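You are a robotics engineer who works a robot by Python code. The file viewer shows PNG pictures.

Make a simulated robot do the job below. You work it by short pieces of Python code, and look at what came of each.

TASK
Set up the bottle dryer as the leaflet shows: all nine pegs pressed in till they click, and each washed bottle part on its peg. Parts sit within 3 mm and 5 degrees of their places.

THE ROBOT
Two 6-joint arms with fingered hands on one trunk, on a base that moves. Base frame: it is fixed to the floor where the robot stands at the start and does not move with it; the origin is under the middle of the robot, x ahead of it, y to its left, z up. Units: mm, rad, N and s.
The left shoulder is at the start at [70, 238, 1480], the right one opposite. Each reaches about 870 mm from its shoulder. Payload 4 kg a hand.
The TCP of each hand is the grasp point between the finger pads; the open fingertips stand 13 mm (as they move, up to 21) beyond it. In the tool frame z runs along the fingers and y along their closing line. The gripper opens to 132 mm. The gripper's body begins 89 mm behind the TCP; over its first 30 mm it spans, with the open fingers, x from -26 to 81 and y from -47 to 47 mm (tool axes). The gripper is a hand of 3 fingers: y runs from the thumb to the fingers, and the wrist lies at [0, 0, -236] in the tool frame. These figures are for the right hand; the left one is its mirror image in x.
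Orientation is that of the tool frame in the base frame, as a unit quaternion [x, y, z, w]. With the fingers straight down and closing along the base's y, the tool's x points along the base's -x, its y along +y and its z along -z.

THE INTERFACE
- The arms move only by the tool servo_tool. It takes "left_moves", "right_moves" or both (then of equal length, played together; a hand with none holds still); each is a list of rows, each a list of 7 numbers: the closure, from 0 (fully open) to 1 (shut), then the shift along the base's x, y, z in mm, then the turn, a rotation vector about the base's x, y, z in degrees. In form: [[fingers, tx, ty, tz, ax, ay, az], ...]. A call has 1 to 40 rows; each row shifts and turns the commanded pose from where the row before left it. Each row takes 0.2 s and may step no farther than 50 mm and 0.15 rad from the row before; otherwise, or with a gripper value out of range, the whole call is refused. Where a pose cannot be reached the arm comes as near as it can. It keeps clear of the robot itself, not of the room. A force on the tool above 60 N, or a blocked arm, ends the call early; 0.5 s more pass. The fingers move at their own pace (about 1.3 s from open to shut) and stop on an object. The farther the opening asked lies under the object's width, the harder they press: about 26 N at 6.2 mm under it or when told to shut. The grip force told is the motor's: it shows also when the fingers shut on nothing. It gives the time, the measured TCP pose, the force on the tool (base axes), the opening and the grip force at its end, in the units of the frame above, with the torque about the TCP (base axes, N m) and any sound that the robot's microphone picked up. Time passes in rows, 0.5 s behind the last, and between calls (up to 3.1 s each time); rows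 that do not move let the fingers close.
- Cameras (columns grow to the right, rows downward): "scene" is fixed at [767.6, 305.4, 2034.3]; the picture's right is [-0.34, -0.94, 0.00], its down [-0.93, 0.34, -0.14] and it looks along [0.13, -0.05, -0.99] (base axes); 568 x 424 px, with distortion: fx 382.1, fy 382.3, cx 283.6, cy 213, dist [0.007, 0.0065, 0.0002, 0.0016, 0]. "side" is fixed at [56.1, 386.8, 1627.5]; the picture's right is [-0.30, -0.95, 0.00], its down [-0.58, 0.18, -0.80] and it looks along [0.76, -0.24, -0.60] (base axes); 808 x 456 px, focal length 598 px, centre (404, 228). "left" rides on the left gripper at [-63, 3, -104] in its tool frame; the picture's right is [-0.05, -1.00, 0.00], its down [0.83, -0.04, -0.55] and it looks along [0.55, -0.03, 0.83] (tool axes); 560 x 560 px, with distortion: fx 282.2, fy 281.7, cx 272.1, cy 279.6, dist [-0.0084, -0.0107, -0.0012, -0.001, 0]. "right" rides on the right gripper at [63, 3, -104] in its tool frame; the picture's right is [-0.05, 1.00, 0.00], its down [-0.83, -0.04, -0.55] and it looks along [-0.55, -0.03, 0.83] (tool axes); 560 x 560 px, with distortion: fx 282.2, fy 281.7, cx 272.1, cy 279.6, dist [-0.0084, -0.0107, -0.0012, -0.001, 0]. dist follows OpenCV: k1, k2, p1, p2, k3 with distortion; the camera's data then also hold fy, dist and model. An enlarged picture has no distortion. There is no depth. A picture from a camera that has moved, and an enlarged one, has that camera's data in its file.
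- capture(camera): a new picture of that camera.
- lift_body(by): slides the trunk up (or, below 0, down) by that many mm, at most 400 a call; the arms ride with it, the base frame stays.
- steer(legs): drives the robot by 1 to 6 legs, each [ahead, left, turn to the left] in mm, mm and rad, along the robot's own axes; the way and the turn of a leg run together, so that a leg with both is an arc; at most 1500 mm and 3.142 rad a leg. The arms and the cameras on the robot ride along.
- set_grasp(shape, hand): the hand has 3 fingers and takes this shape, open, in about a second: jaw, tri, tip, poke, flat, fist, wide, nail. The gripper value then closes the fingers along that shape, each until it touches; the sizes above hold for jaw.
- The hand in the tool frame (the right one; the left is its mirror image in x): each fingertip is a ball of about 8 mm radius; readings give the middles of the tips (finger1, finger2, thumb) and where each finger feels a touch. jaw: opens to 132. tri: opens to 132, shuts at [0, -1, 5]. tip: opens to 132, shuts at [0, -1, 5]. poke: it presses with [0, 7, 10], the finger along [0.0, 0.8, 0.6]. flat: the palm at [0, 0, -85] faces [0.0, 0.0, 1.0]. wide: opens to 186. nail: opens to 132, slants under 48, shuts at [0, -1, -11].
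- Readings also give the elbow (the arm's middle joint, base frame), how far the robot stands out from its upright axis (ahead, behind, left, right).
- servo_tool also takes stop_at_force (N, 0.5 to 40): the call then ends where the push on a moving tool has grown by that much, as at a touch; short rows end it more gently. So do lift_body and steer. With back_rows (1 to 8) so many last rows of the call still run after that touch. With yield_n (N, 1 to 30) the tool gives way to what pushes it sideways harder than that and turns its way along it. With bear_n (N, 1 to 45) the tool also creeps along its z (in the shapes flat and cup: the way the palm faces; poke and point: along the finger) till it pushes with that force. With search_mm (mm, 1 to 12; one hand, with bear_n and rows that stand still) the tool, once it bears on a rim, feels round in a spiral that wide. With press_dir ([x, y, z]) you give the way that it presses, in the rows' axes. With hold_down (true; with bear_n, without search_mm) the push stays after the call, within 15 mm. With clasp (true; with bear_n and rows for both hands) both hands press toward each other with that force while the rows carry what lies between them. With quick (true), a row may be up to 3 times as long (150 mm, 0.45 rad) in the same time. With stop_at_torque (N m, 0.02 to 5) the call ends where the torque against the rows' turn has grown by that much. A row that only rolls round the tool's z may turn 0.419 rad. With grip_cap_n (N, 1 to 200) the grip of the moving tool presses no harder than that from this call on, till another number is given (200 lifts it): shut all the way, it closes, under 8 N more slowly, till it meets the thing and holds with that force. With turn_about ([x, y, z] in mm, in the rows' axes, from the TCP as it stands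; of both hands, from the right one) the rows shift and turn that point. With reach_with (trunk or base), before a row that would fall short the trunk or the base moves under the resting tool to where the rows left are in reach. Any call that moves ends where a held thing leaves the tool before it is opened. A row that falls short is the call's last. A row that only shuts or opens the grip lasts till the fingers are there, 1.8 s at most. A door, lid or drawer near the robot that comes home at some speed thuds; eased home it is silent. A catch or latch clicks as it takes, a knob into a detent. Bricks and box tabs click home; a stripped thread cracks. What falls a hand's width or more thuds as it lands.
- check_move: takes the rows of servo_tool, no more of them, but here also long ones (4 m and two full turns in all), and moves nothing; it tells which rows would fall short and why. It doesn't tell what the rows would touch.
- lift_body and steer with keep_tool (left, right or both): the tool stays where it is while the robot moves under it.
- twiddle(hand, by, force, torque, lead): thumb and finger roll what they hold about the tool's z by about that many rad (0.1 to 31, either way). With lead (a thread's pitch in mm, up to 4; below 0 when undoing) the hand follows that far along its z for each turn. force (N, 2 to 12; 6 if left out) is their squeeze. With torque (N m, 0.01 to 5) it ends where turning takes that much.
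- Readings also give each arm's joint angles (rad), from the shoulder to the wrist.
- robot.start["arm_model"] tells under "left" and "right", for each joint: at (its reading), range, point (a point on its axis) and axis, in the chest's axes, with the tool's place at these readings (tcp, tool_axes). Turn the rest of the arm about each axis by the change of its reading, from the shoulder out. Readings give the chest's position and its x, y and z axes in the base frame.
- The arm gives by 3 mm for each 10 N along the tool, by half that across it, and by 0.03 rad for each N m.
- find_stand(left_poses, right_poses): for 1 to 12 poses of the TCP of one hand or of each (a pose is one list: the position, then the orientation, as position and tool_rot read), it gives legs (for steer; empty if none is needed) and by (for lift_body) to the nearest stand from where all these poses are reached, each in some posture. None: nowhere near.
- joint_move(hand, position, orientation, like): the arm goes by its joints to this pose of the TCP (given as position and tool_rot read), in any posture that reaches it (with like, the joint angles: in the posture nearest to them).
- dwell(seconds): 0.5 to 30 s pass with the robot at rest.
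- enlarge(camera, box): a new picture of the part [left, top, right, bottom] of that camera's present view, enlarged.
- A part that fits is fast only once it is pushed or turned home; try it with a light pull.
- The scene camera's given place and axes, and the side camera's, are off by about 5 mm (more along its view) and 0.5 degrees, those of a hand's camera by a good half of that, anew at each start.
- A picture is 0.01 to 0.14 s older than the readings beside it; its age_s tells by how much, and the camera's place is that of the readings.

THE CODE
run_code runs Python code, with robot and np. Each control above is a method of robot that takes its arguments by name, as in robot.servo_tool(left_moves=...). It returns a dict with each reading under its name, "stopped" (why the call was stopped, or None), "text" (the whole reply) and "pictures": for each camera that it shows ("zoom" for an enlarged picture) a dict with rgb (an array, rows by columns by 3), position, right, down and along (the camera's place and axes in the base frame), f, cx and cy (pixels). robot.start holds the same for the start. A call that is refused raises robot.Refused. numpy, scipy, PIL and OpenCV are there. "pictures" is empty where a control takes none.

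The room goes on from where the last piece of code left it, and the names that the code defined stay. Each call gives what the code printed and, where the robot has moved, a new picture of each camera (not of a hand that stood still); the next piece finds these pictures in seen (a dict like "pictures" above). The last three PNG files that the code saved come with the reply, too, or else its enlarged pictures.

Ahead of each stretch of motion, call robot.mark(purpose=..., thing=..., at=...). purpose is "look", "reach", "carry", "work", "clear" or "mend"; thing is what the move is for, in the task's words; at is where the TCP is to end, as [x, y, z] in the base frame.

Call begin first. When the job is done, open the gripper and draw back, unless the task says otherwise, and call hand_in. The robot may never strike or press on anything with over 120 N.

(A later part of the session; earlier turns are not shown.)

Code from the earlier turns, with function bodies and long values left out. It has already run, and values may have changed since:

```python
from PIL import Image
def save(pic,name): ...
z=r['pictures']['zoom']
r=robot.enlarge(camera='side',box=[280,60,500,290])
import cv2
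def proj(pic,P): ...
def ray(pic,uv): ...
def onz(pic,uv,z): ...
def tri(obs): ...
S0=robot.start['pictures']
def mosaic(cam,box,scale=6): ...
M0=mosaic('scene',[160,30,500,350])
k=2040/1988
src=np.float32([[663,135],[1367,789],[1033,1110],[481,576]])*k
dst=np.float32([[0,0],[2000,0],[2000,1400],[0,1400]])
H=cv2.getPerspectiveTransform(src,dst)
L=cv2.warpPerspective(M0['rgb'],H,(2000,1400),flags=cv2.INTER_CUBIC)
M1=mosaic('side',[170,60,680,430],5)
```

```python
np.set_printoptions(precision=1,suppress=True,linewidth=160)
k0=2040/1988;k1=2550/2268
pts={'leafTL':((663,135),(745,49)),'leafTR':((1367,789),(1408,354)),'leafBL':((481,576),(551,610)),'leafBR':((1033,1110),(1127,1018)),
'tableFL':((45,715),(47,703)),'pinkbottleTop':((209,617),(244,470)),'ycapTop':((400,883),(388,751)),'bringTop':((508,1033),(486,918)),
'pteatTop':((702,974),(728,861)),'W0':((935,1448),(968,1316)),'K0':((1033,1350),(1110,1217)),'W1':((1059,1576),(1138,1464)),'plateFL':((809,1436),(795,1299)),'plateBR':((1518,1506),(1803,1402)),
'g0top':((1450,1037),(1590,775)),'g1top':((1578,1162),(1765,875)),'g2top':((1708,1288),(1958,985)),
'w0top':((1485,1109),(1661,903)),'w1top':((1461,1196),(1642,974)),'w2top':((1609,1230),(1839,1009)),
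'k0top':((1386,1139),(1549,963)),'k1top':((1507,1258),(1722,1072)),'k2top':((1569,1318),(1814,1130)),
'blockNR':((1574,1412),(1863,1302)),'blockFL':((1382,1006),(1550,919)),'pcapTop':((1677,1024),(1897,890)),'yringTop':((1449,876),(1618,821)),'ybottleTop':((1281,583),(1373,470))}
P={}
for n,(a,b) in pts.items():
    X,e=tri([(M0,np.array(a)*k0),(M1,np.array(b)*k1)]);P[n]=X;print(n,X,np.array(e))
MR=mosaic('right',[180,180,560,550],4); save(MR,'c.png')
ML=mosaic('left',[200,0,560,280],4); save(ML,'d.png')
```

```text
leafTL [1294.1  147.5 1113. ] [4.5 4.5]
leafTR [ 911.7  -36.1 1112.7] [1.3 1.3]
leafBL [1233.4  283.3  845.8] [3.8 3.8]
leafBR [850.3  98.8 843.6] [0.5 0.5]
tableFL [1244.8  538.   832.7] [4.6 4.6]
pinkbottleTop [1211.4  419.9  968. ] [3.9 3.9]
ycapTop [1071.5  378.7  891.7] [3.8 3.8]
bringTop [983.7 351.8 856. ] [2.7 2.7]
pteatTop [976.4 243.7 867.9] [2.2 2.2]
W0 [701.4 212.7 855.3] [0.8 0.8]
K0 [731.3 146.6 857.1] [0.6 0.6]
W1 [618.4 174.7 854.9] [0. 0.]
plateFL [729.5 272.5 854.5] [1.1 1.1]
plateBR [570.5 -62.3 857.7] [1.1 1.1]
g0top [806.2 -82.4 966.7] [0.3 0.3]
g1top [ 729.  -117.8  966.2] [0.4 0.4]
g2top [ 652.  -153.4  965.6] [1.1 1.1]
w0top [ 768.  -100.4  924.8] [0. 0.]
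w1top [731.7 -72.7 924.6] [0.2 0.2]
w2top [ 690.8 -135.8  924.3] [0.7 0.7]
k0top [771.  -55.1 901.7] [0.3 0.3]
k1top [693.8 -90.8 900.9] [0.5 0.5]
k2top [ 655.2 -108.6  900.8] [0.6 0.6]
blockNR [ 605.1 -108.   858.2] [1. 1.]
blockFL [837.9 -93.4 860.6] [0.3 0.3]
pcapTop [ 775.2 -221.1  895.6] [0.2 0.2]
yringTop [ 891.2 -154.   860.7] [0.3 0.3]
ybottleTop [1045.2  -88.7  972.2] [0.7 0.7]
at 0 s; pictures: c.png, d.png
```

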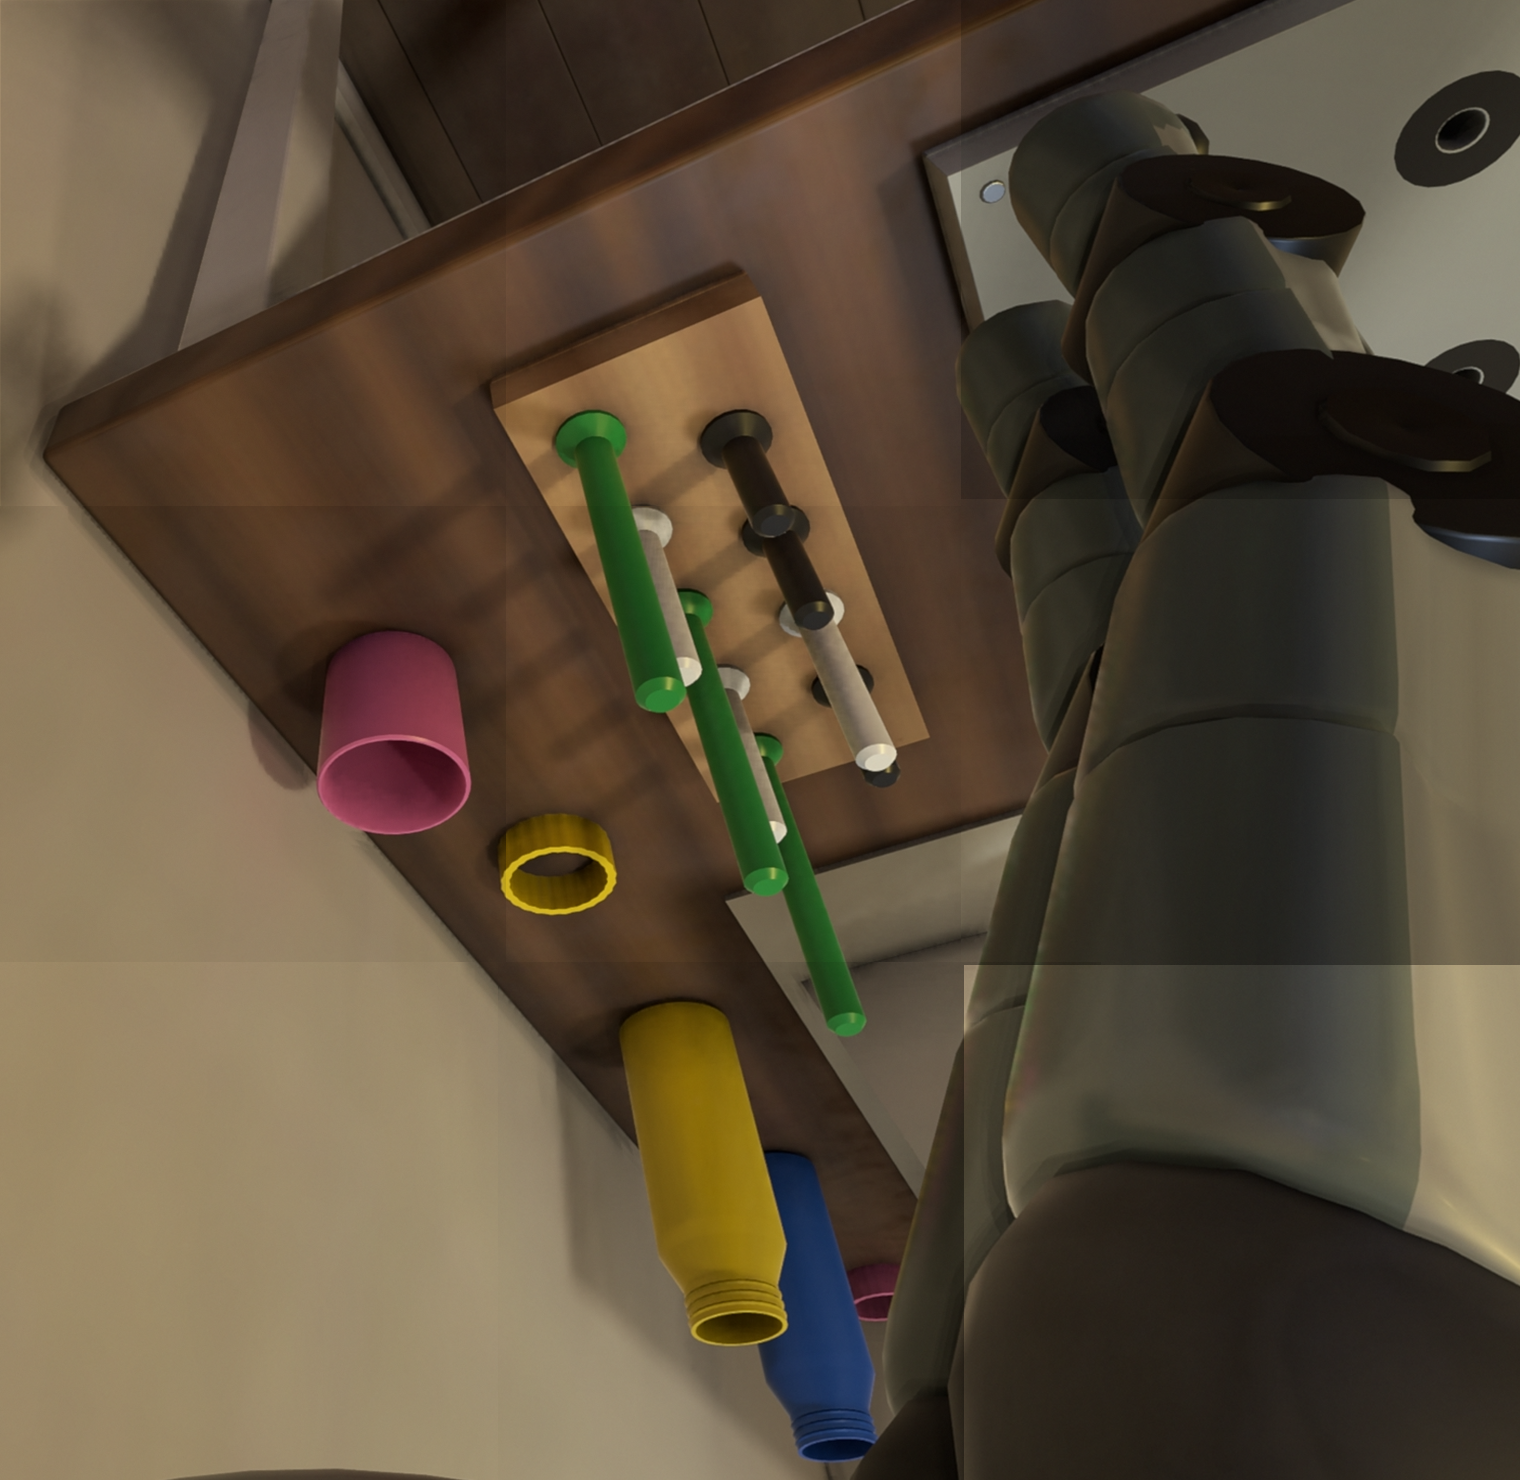

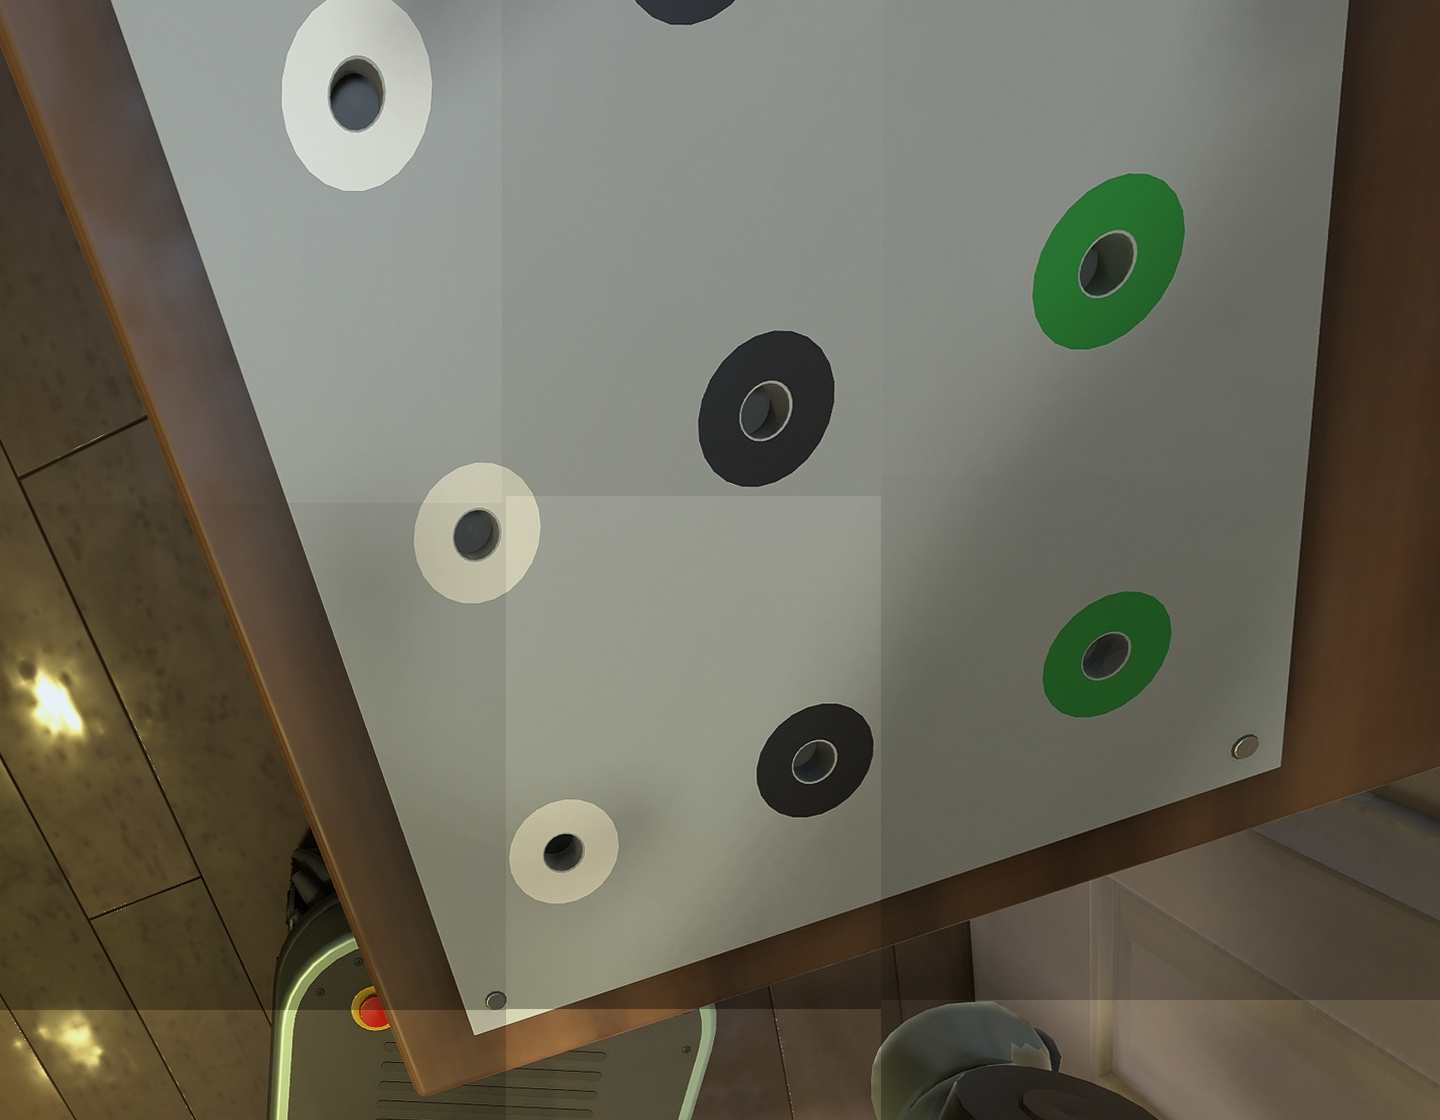

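View /workdir/runs/start0/c.png

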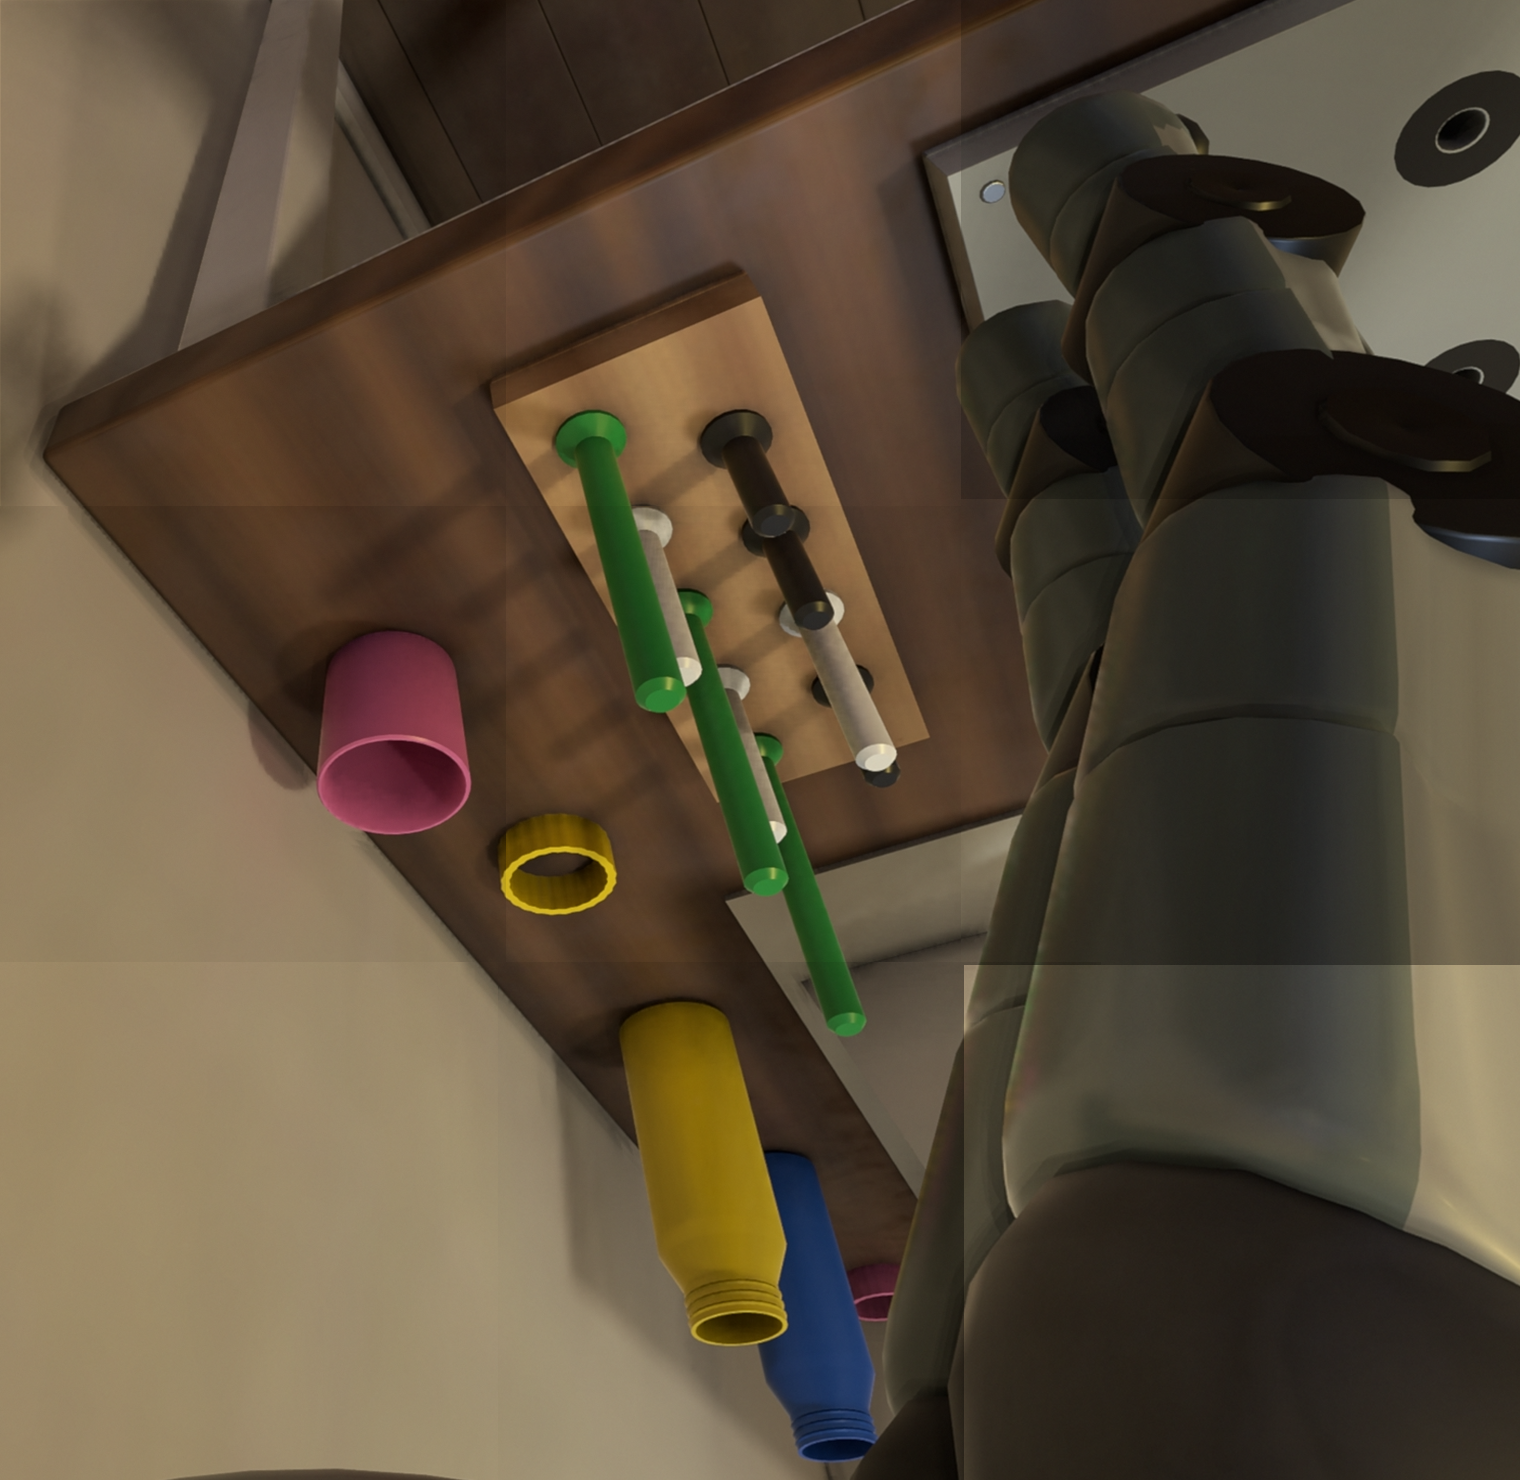

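```python
from scipy.optimize import least_squares
from scipy.spatial.transform import Rotation as Rot
obs=[]
for n,(a,b) in pts.items():
    obs.append(('scene',n,np.array(a)*k0)); obs.append(('side',n,np.array(b)*k1))
for n,a in {'G0':(1135.5,1247.5),'G1':(1260,1372.5),'G2':(1386,1498.5),'K1':(1157.5,1476),'K2':(1284,1604.5),'screwBR':(1490.5,1505),'screwFL':(836,1436),'bbottleTop':(1025,321),'tableBR':(1908,1162)}.items(): obs.append(('scene',n,np.array(a)*k0))
obs.append(('side','screwFL',np.array((832,1298))*k1))
for n,a in {'W0':(356.5,94),'W1':(477,534.5),'W2':(564,852),'K1':(766,410.5),'K2':(814.5,761.5),'G1':(1107.5,263.5),'G2':(1106,655.5),'screwBR':(1245,747),'plateBR':(1281,767)}.items(): obs.append(('left',n,np.array(a,float)))
for n,a in {'K2':(1462,130),'screwBR':(992,192),'plateBR':(946,175),'g2top':(660,699),'g1top':(767,885),'g0top':(847,1027),'k2top':(775,523),'k1top':(815,618),'w1top':(877,761),'blockNR':(762,297),'blockFL':(717,803),'pcapTop':(394,784),'yringTop':(559,880),'ybottleTop':(739,1326),'bbottleTop':(836,1448),'tableBR':(47,455)}.items(): obs.append(('right',n,np.array(a,float)))
cams={'scene':M0,'side':M1,'left':ML,'right':MR}
def adj(pic,c):
    R=Rot.from_rotvec(c[3:]).as_matrix(); q=dict(pic)
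    q['position']=pic['position']+c[:3]
    for a in('right','down','along'): q[a]=R@pic[a]
    return q
names=sorted({o[1] for o in obs})
X0={}
for n in names:
    oo=[(cams[c],uv) for c,m,uv in obs if m==n]
    X0[n]=tri(oo)[0] if len(oo)>1 else onz(oo[0][0],oo[0][1],856)
cn=list(cams)
flat=['W0','W1','W2','K0','K1','K2','G0','G1','G2','plateFL','plateBR']
def res(x):
    C={c:adj(cams[c],x[6*i:6*i+6]) for i,c in enumerate(cn)}
    X={n:x[24+3*i:27+3*i] for i,n in enumerate(names)}
    r=[]
    for c,n,uv in obs: r+=list((proj(C[c],X[n])[0]-uv)/(1.5 if n not in('tableFL','tableBR','leafTL','leafTR','leafBL','leafBR') else 4))
    for i,c in enumerate(cn):
        s=1 if i<2 else .55
        r+=list(x[6*i:6*i+3]/(4*s))+list(x[6*i+3:6*i+6]/(0.006*s))
    for grp in (flat,['g0top','g1top','g2top'],['w0top','w1top','w2top'],['k0top','k1top','k2top'],['ybottleTop','bbottleTop','pinkbottleTop'],['ycapTop','pcapTop'],['yringTop','bringTop'],['tableFL','tableBR'],['leafTL','leafTR']):
        zs=np.array([X[n][2] for n in grp]); r+=list((zs-zs.mean())/0.3)
    return np.array(r)
x0=np.r_[np.zeros(24),np.concatenate([X0[n] for n in names])]
sol=least_squares(res,x0,loss='soft_l1',x_scale='jac')
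x=sol.x; print(np.sqrt(np.mean(sol.fun**2)))
for i,c in enumerate(cn): print(c,x[6*i:6*i+3],np.degrees(x[6*i+3:6*i+6])*10,'(0.1deg)')
CC={c:x[6*i:6*i+6] for i,c in enumerate(cn)}
P={n:x[24+3*i:27+3*i] for i,n in enumerate(names)}
d=P['G2']-P['G0']+P['W2']-P['W0']+P['K2']-P['K0']; print('plate dir',np.degrees(np.arctan2(d[1],d[0])))
A0=adj(M0,CC['scene']);A1=adj(M1,CC['side'])
zt=P['tableFL'][2]
tBL=onz(A0,np.array((758,66))*k0,zt); d=P['tableBR']-tBL; print('table dir',np.degrees(np.arctan2(d[1],d[0])),tBL)
U=d/np.linalg.norm(d);U[2]=0;V=np.cross([0,0,1],U);Z=np.array([0,0,1.])
O=P['tableFL']*[1,1,0]
RT=np.c_[U,V,Z]
def T(p): return (np.array(p)-O)@RT
def B(t): return O+RT@np.array(t,float)
for n in names: print(n,P[n],T(P[n]))
print('tBL',T(tBL),'robot',T([0,0,0]))
```

```text
0.40691459873977404
scene [-1.8  1.   4.4] [0.6 4.9 3.6] (0.1deg)
side [ 1.8 -1.4  1.3] [ 0.7  1.3 -1.4] (0.1deg)
left [-1.8 -0.6  0.8] [-0.2  0.5  0.3] (0.1deg)
right [ 1.8  0.8 -5.1] [-1.5 -2.1 -2.5] (0.1deg)
plate dir -155.26069031961734
table dir -155.27373070626507 [1455.8   37.4  846.4]
G0 [752.4  79.5 867.8] [620.6 217.3 867.8]
G1 [670.5  41.8 867.8] [710.8 217.2 867.8]
G2 [588.5   3.9 867.8] [801.1 217.3 867.8]
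K0 [720.8 148.7 867.8] [620.4 141.1 867.8]
K1 [638.6 111.  867.8] [710.8 141.  867.8]
K2 [556.5  73.2 867.8] [801.2 140.9 867.8]
W0 [690.3 214.3 867.8] [620.7  68.7 867.8]
W1 [608.4 176.6 867.8] [710.8  68.8 867.8]
W2 [526.6 138.7 867.8] [800.9  68.9 867.8]
bbottleTop [1206.4  -13.6  976.3] [247.2 491.7 976.3]
blockFL [828.1 -89.9 868.4] [622.7 402.7 868.4]
blockNR [ 596.4 -103.9  868.4] [839.  318.6 868.4]
bringTop [970.1 352.3 866.5] [308.7  60.5 866.5]
g0top [797.8 -79.7 972.5] [646.  380.8 972.5]
g1top [ 721.  -115.   972.5] [730.5 380.7 972.5]
g2top [ 644.5 -150.6  972.4] [814.9 381.1 972.4]
k0top [761.9 -52.  909.2] [667.  340.6 909.2]
k1top [685.  -87.5 909.1] [751.7 340.7 909.1]
k2top [ 646.7 -105.   909.2] [793.9 340.6 909.2]
leafBL [1218.   285.   854.6] [111.7 225.3 854.6]
leafBR [838.9 101.3 853.3] [532.9 233.6 853.3]
leafTL [1283.3  149.6 1115.7] [ 109.1  375.6 1115.7]
leafTR [ 903.9  -34.2 1115.7] [ 530.5  383.9 1115.7]
pcapTop [ 767.  -217.7  901.2] [731.7 493.3 901.2]
pinkbottleTop [1196.2  420.   976.3] [ 75.1  93.6 976.3]
plateBR [562.  -59.1 867.8] [851.5 263.5 867.8]
plateFL [717.7 273.5 867.8] [571.   26.5 867.8]
pteatTop [963.6 245.2 877.5] [359.5 155.  877.5]
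screwBR [567.2 -45.8 868. ] [841.3 253.5 868. ]
screwFL [713.4 260.4 868.4] [580.4  36.6 868.4]
tableBR [ 656.9 -330.5  846.5] [878.9 549.7 846.5]
tableFL [1225.3  536.4  846.4] [  0.    0.  846.4]
w0top [759.2 -97.3 931.6] [688.4 380.6 931.6]
w1top [723.2 -69.9 931.7] [709.6 340.7 931.7]
w2top [ 682.6 -132.6  931.6] [772.7 380.6 931.6]
ybottleTop [1035.6  -84.8  976.4] [432.1 484.9 976.4]
ycapTop [1057.4  379.2  901.2] [218.2  72.5 901.2]
yringTop [ 881.8 -150.8  866.4] [599.4 480.5 866.4]
tBL [ -0.7 549.7 846.4] robot [1337.3  -25.3    0. ]
at 0 s; pictures: none, as the robot has not moved
```

```python
def ortho(pic,z,u0,u1,v0,v1,s,grid=100):
    uu,vv=np.meshgrid(np.arange(u0,u1,1/s),np.arange(v1,v0,-1/s))
    W=O+uu[...,None]*U+vv[...,None]*V+z*Z
    p=proj(pic,W.reshape(-1,3)).reshape(uu.shape+(2,)).astype(np.float32)
    im=cv2.remap(pic['rgb'],p[...,0],p[...,1],cv2.INTER_CUBIC)
    if grid:
        ov=im.copy()
        for u in range(int(np.ceil(u0/grid)*grid),int(u1),grid):
            cv2.line(ov,(int((u-u0)*s),0),(int((u-u0)*s),im.shape[0]),(0,255,255),1);cv2.putText(ov,str(u),(int((u-u0)*s)+2,14),0,.45,(0,255,255),1)
        for v in range(int(np.ceil(v0/grid)*grid),int(v1),grid):
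            cv2.line(ov,(0,int((v1-v)*s)),(im.shape[1],int((v1-v)*s)),(0,255,255),1);cv2.putText(ov,str(v),(2,int((v1-v)*s)-2),0,.45,(0,255,255),1)
        im=cv2.addWeighted(im,.45,ov,.55,0)
    return im
MF=adj(mosaic('scene',[0,0,568,424],3),CC['scene'])
Image.fromarray(ortho(MF,848,-100,1000,-100,650,1.6)).save('a.png')
Image.fromarray(ortho(MF,0,-200,1900,-1400,800,0.7,200)).save('b.png')
for n,a,z in [('pring',(729,194),866),('yteat',(569,356),851),('bteat',(1118,537),851),('bteattop',(1124,518),877.5),('bcap',(808,1169),901)]:
    print(n,T(onz(A0,np.array(a)*k0,z)))
print(T(onz(A1,np.array((1420,826))*k1,850)),'leaflet foot')
```

```text
pring [ 51.3 475.6 866. ]
yteat [ 52.1 349.7 851. ]
bteat [340.7 494.5 851. ]
bteattop [339.3 493.9 877.5]
bcap [472.8 120.3 901. ]
[528.1 427.8 850. ] leaflet foot
at 0 s; pictures: a.png, b.png
```

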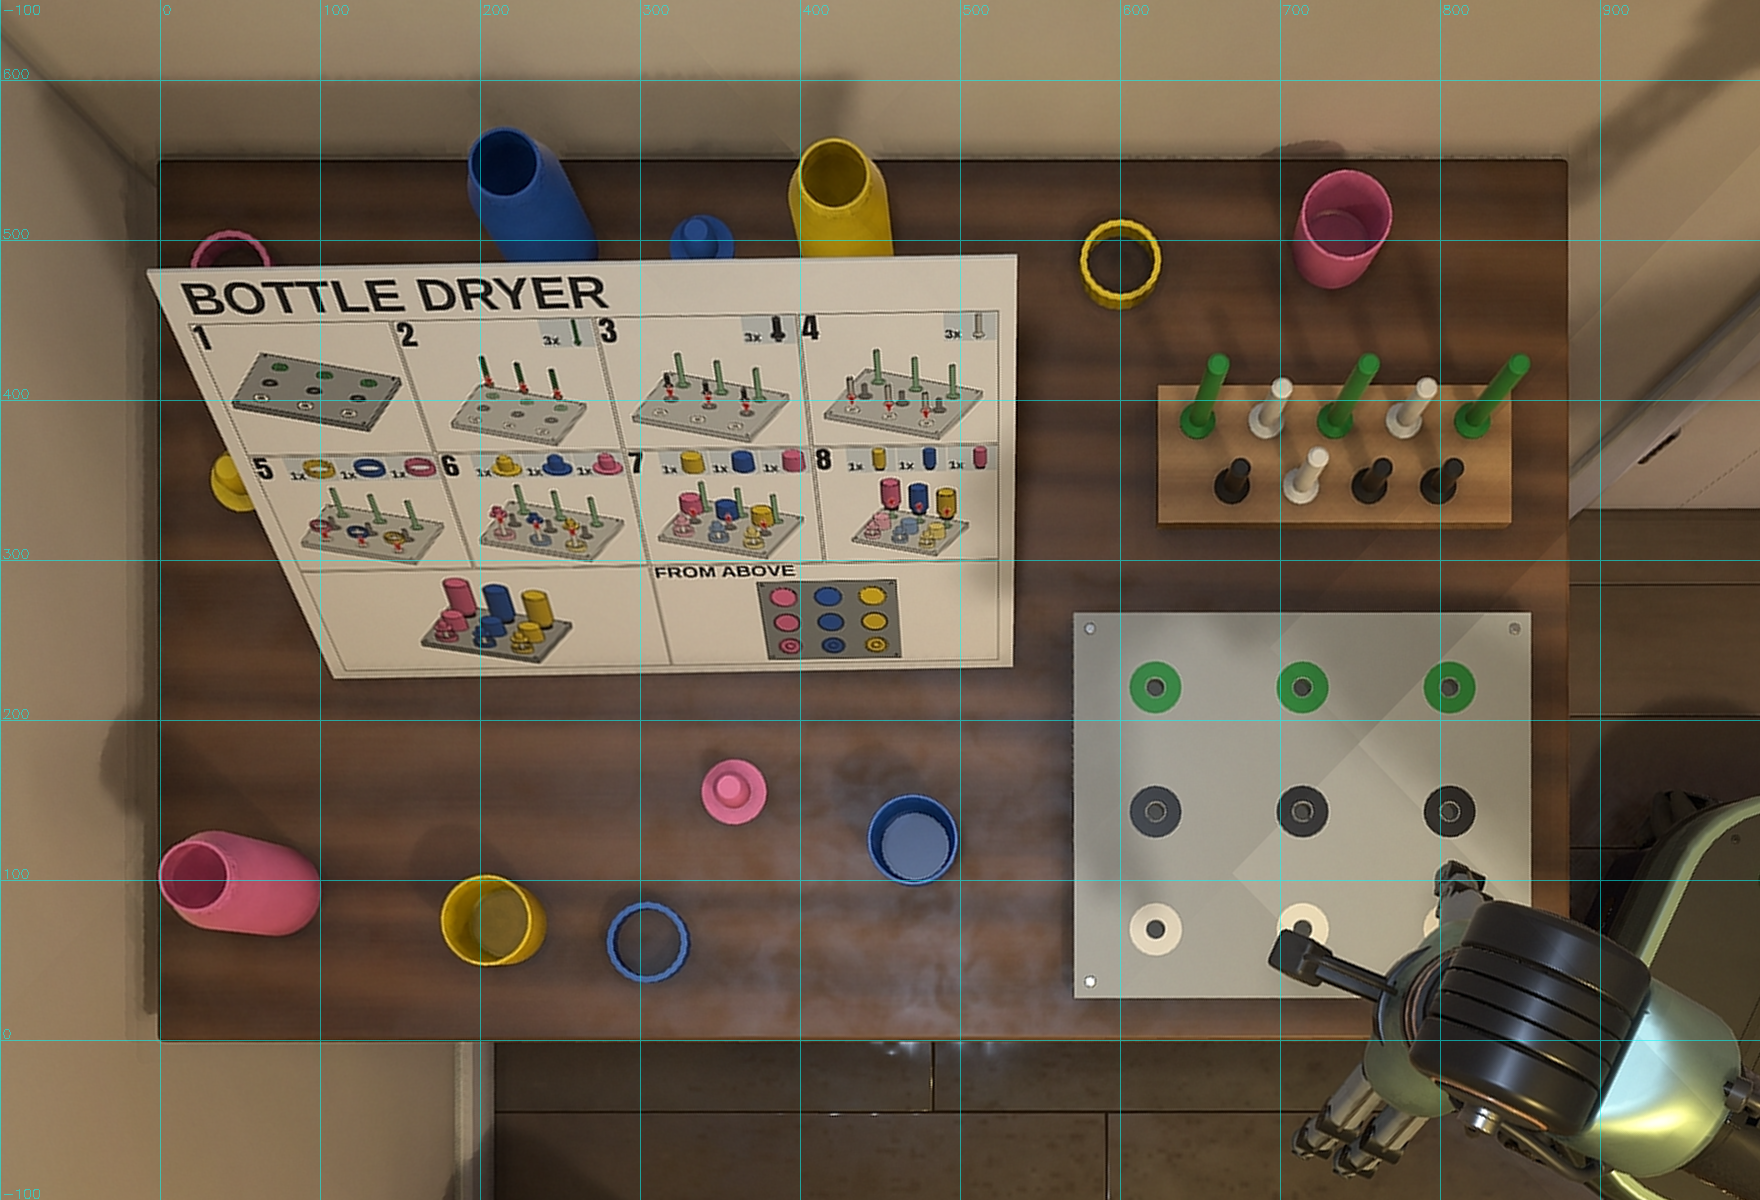

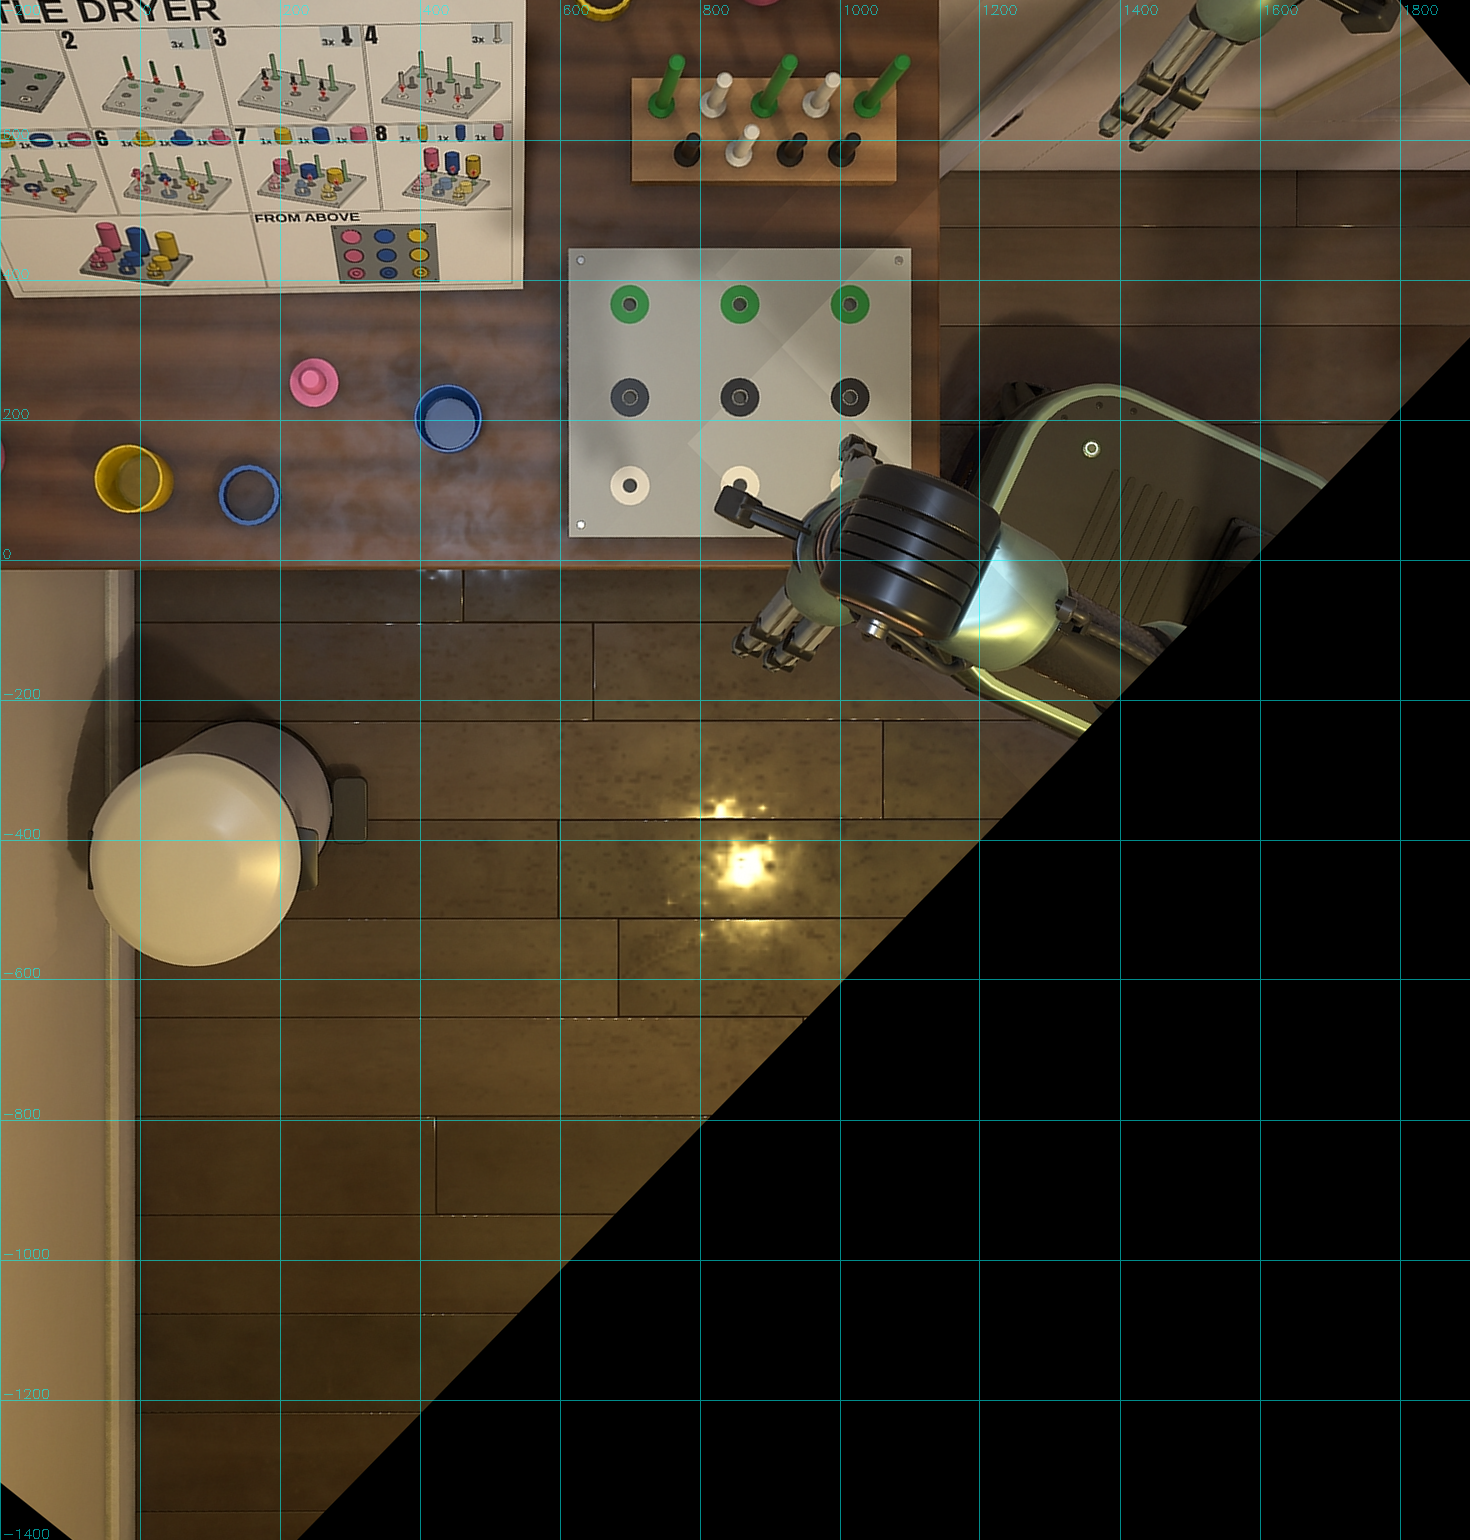

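```python
AM=robot.start['arm_model']
def rod(a,t):
    x,y,z=a;c=np.cos(t);s=np.sin(t);C=1-c
    return np.array([[c+x*x*C,x*y*C-z*s,x*z*C+y*s],[y*x*C+z*s,c+y*y*C,y*z*C-x*s],[z*x*C-y*s,z*y*C+x*s,c+z*z*C]])
ARM={}
for h in('left','right'):
    m=AM[h]; ax=[np.array(a,float)/(np.linalg.norm(a) or 1) for a in m['axis']]
    ARM[h]=dict(at=np.array(m['at']),pt=np.array(m['point']),ax=ax,tcp=np.array(m['tcp']),R=Rot.from_matrix(np.array(m['tool_axes']).T).as_matrix(),rng=np.array(m['range']))
def fk(h,q,full=False):
    m=ARM[h];R=np.eye(3);t=np.zeros(3);pts=[];axs=[];Rs=[]
    for i in range(7):
        pts.append(R@m['pt'][i]+t);axs.append(R@m['ax'][i])
        if i!=2:
            Ri=rod(m['ax'][i],q[i]-m['at'][i]); t=t+R@(m['pt'][i]-Ri@m['pt'][i]); R=R@Ri
        Rs.append((R,t))
    p=R@m['tcp']+t; Rt=R@m['R']
    return (p,Rt,np.array(pts),np.array(axs),Rs) if full else (p,Rt)
for h in ARM:
    p,Rt,pp,aa,_=fk(h,np.zeros(7),True); print(h,p,'\n',pp,'\n',aa.round(2),'\n',Rt)
st=robot.start
def chest(st): return np.array(st['chest position']),np.array(st['chest axes']).T
cp,cR=chest(st)
Mside=adj(mosaic('side',[320,80,808,456],4),CC['side'])
def circ(c,n,r):
    n=n/np.linalg.norm(n);a=np.cross(n,[0.3,0.5,0.8]);a/=np.linalg.norm(a);b=np.cross(n,a);t=np.linspace(0,2*np.pi,40)
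    return c+r*(np.cos(t)[:,None]*a+np.sin(t)[:,None]*b)
def draw(im,pic,Ps,col=(0,255,255)):
    cv2.polylines(im,[np.round(proj(pic,Ps)*16).astype(np.int32)],False,col,1,cv2.LINE_AA,4)
ims=[]
for pic in (Mside,MF):
    im=pic['rgb'].copy()
    for h in ARM:
        p,Rt,pp,aa,_=fk(h,st[h+'_joint angles'],True); pp=pp@cR.T+cp;aa=aa@cR.T;p=cR@p+cp;Rt=cR@Rt
        w=pp[5]
        draw(im,pic,np.array([pp[3],pp[4],w,p]),(255,0,0))
        for s in(-40,40): draw(im,pic,circ(w+s*aa[5],aa[5],40))
        d=(pp[4]-w);Ld=np.linalg.norm(d);d/=Ld
        for s in(50,100,150,200,250): draw(im,pic,circ(w+s*d,d,40),(255,255,0))
        for s in(-180,-140,-100): draw(im,pic,circ(p+Rt[:,2]*s,Rt[:,2],45),(255,0,255))
    ims.append(im)
Image.fromarray(ims[0]).save('a.png');Image.fromarray(cv2.resize(ims[1][780:,880:],None,fx=2,fy=2,interpolation=cv2.INTER_CUBIC)).save('b.png')
```

```text
left [  68.2  237.7 -871.8] 
 [[  65.8  167.8    0.6]
 [  65.8  237.6    0.6]
 [  66.1  237.6  -95.5]
 [  96.6  237.7 -319.9]
 [  67.   237.7 -420.9]
 [  67.6  237.7 -635.4]
 [  67.7  237.7 -690.4]] 
 [[ 0. -1. -0.]
 [ 1.  0.  0.]
 [ 0.  0.  0.]
 [-0. -1. -0.]
 [-0. -0.  1.]
 [-0. -1. -0.]
 [-0. -0.  1.]] 
 [[-0.  1.  0.]
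 [ 1.  0.  0.]
 [ 0.  0. -1.]]
right [  68.3 -237.7 -871.7] 
 [[  65.8 -168.     0.6]
 [  65.8 -237.8    0.6]
 [  66.1 -237.7  -95.6]
 [  96.6 -237.8 -319.8]
 [  66.9 -237.8 -420.9]
 [  67.6 -237.7 -635.4]
 [  67.8 -237.7 -690.4]] 
 [[ 0. -1. -0.]
 [-1. -0. -0.]
 [ 0.  0.  0.]
 [ 0. -1. -0.]
 [ 0. -0. -1.]
 [ 0. -1.  0.]
 [ 0. -0. -1.]] 
 [[-0.  1.  0.]
 [ 1.  0. -0.]
 [-0.  0. -1.]]
at 0 s; pictures: a.png, b.png
```

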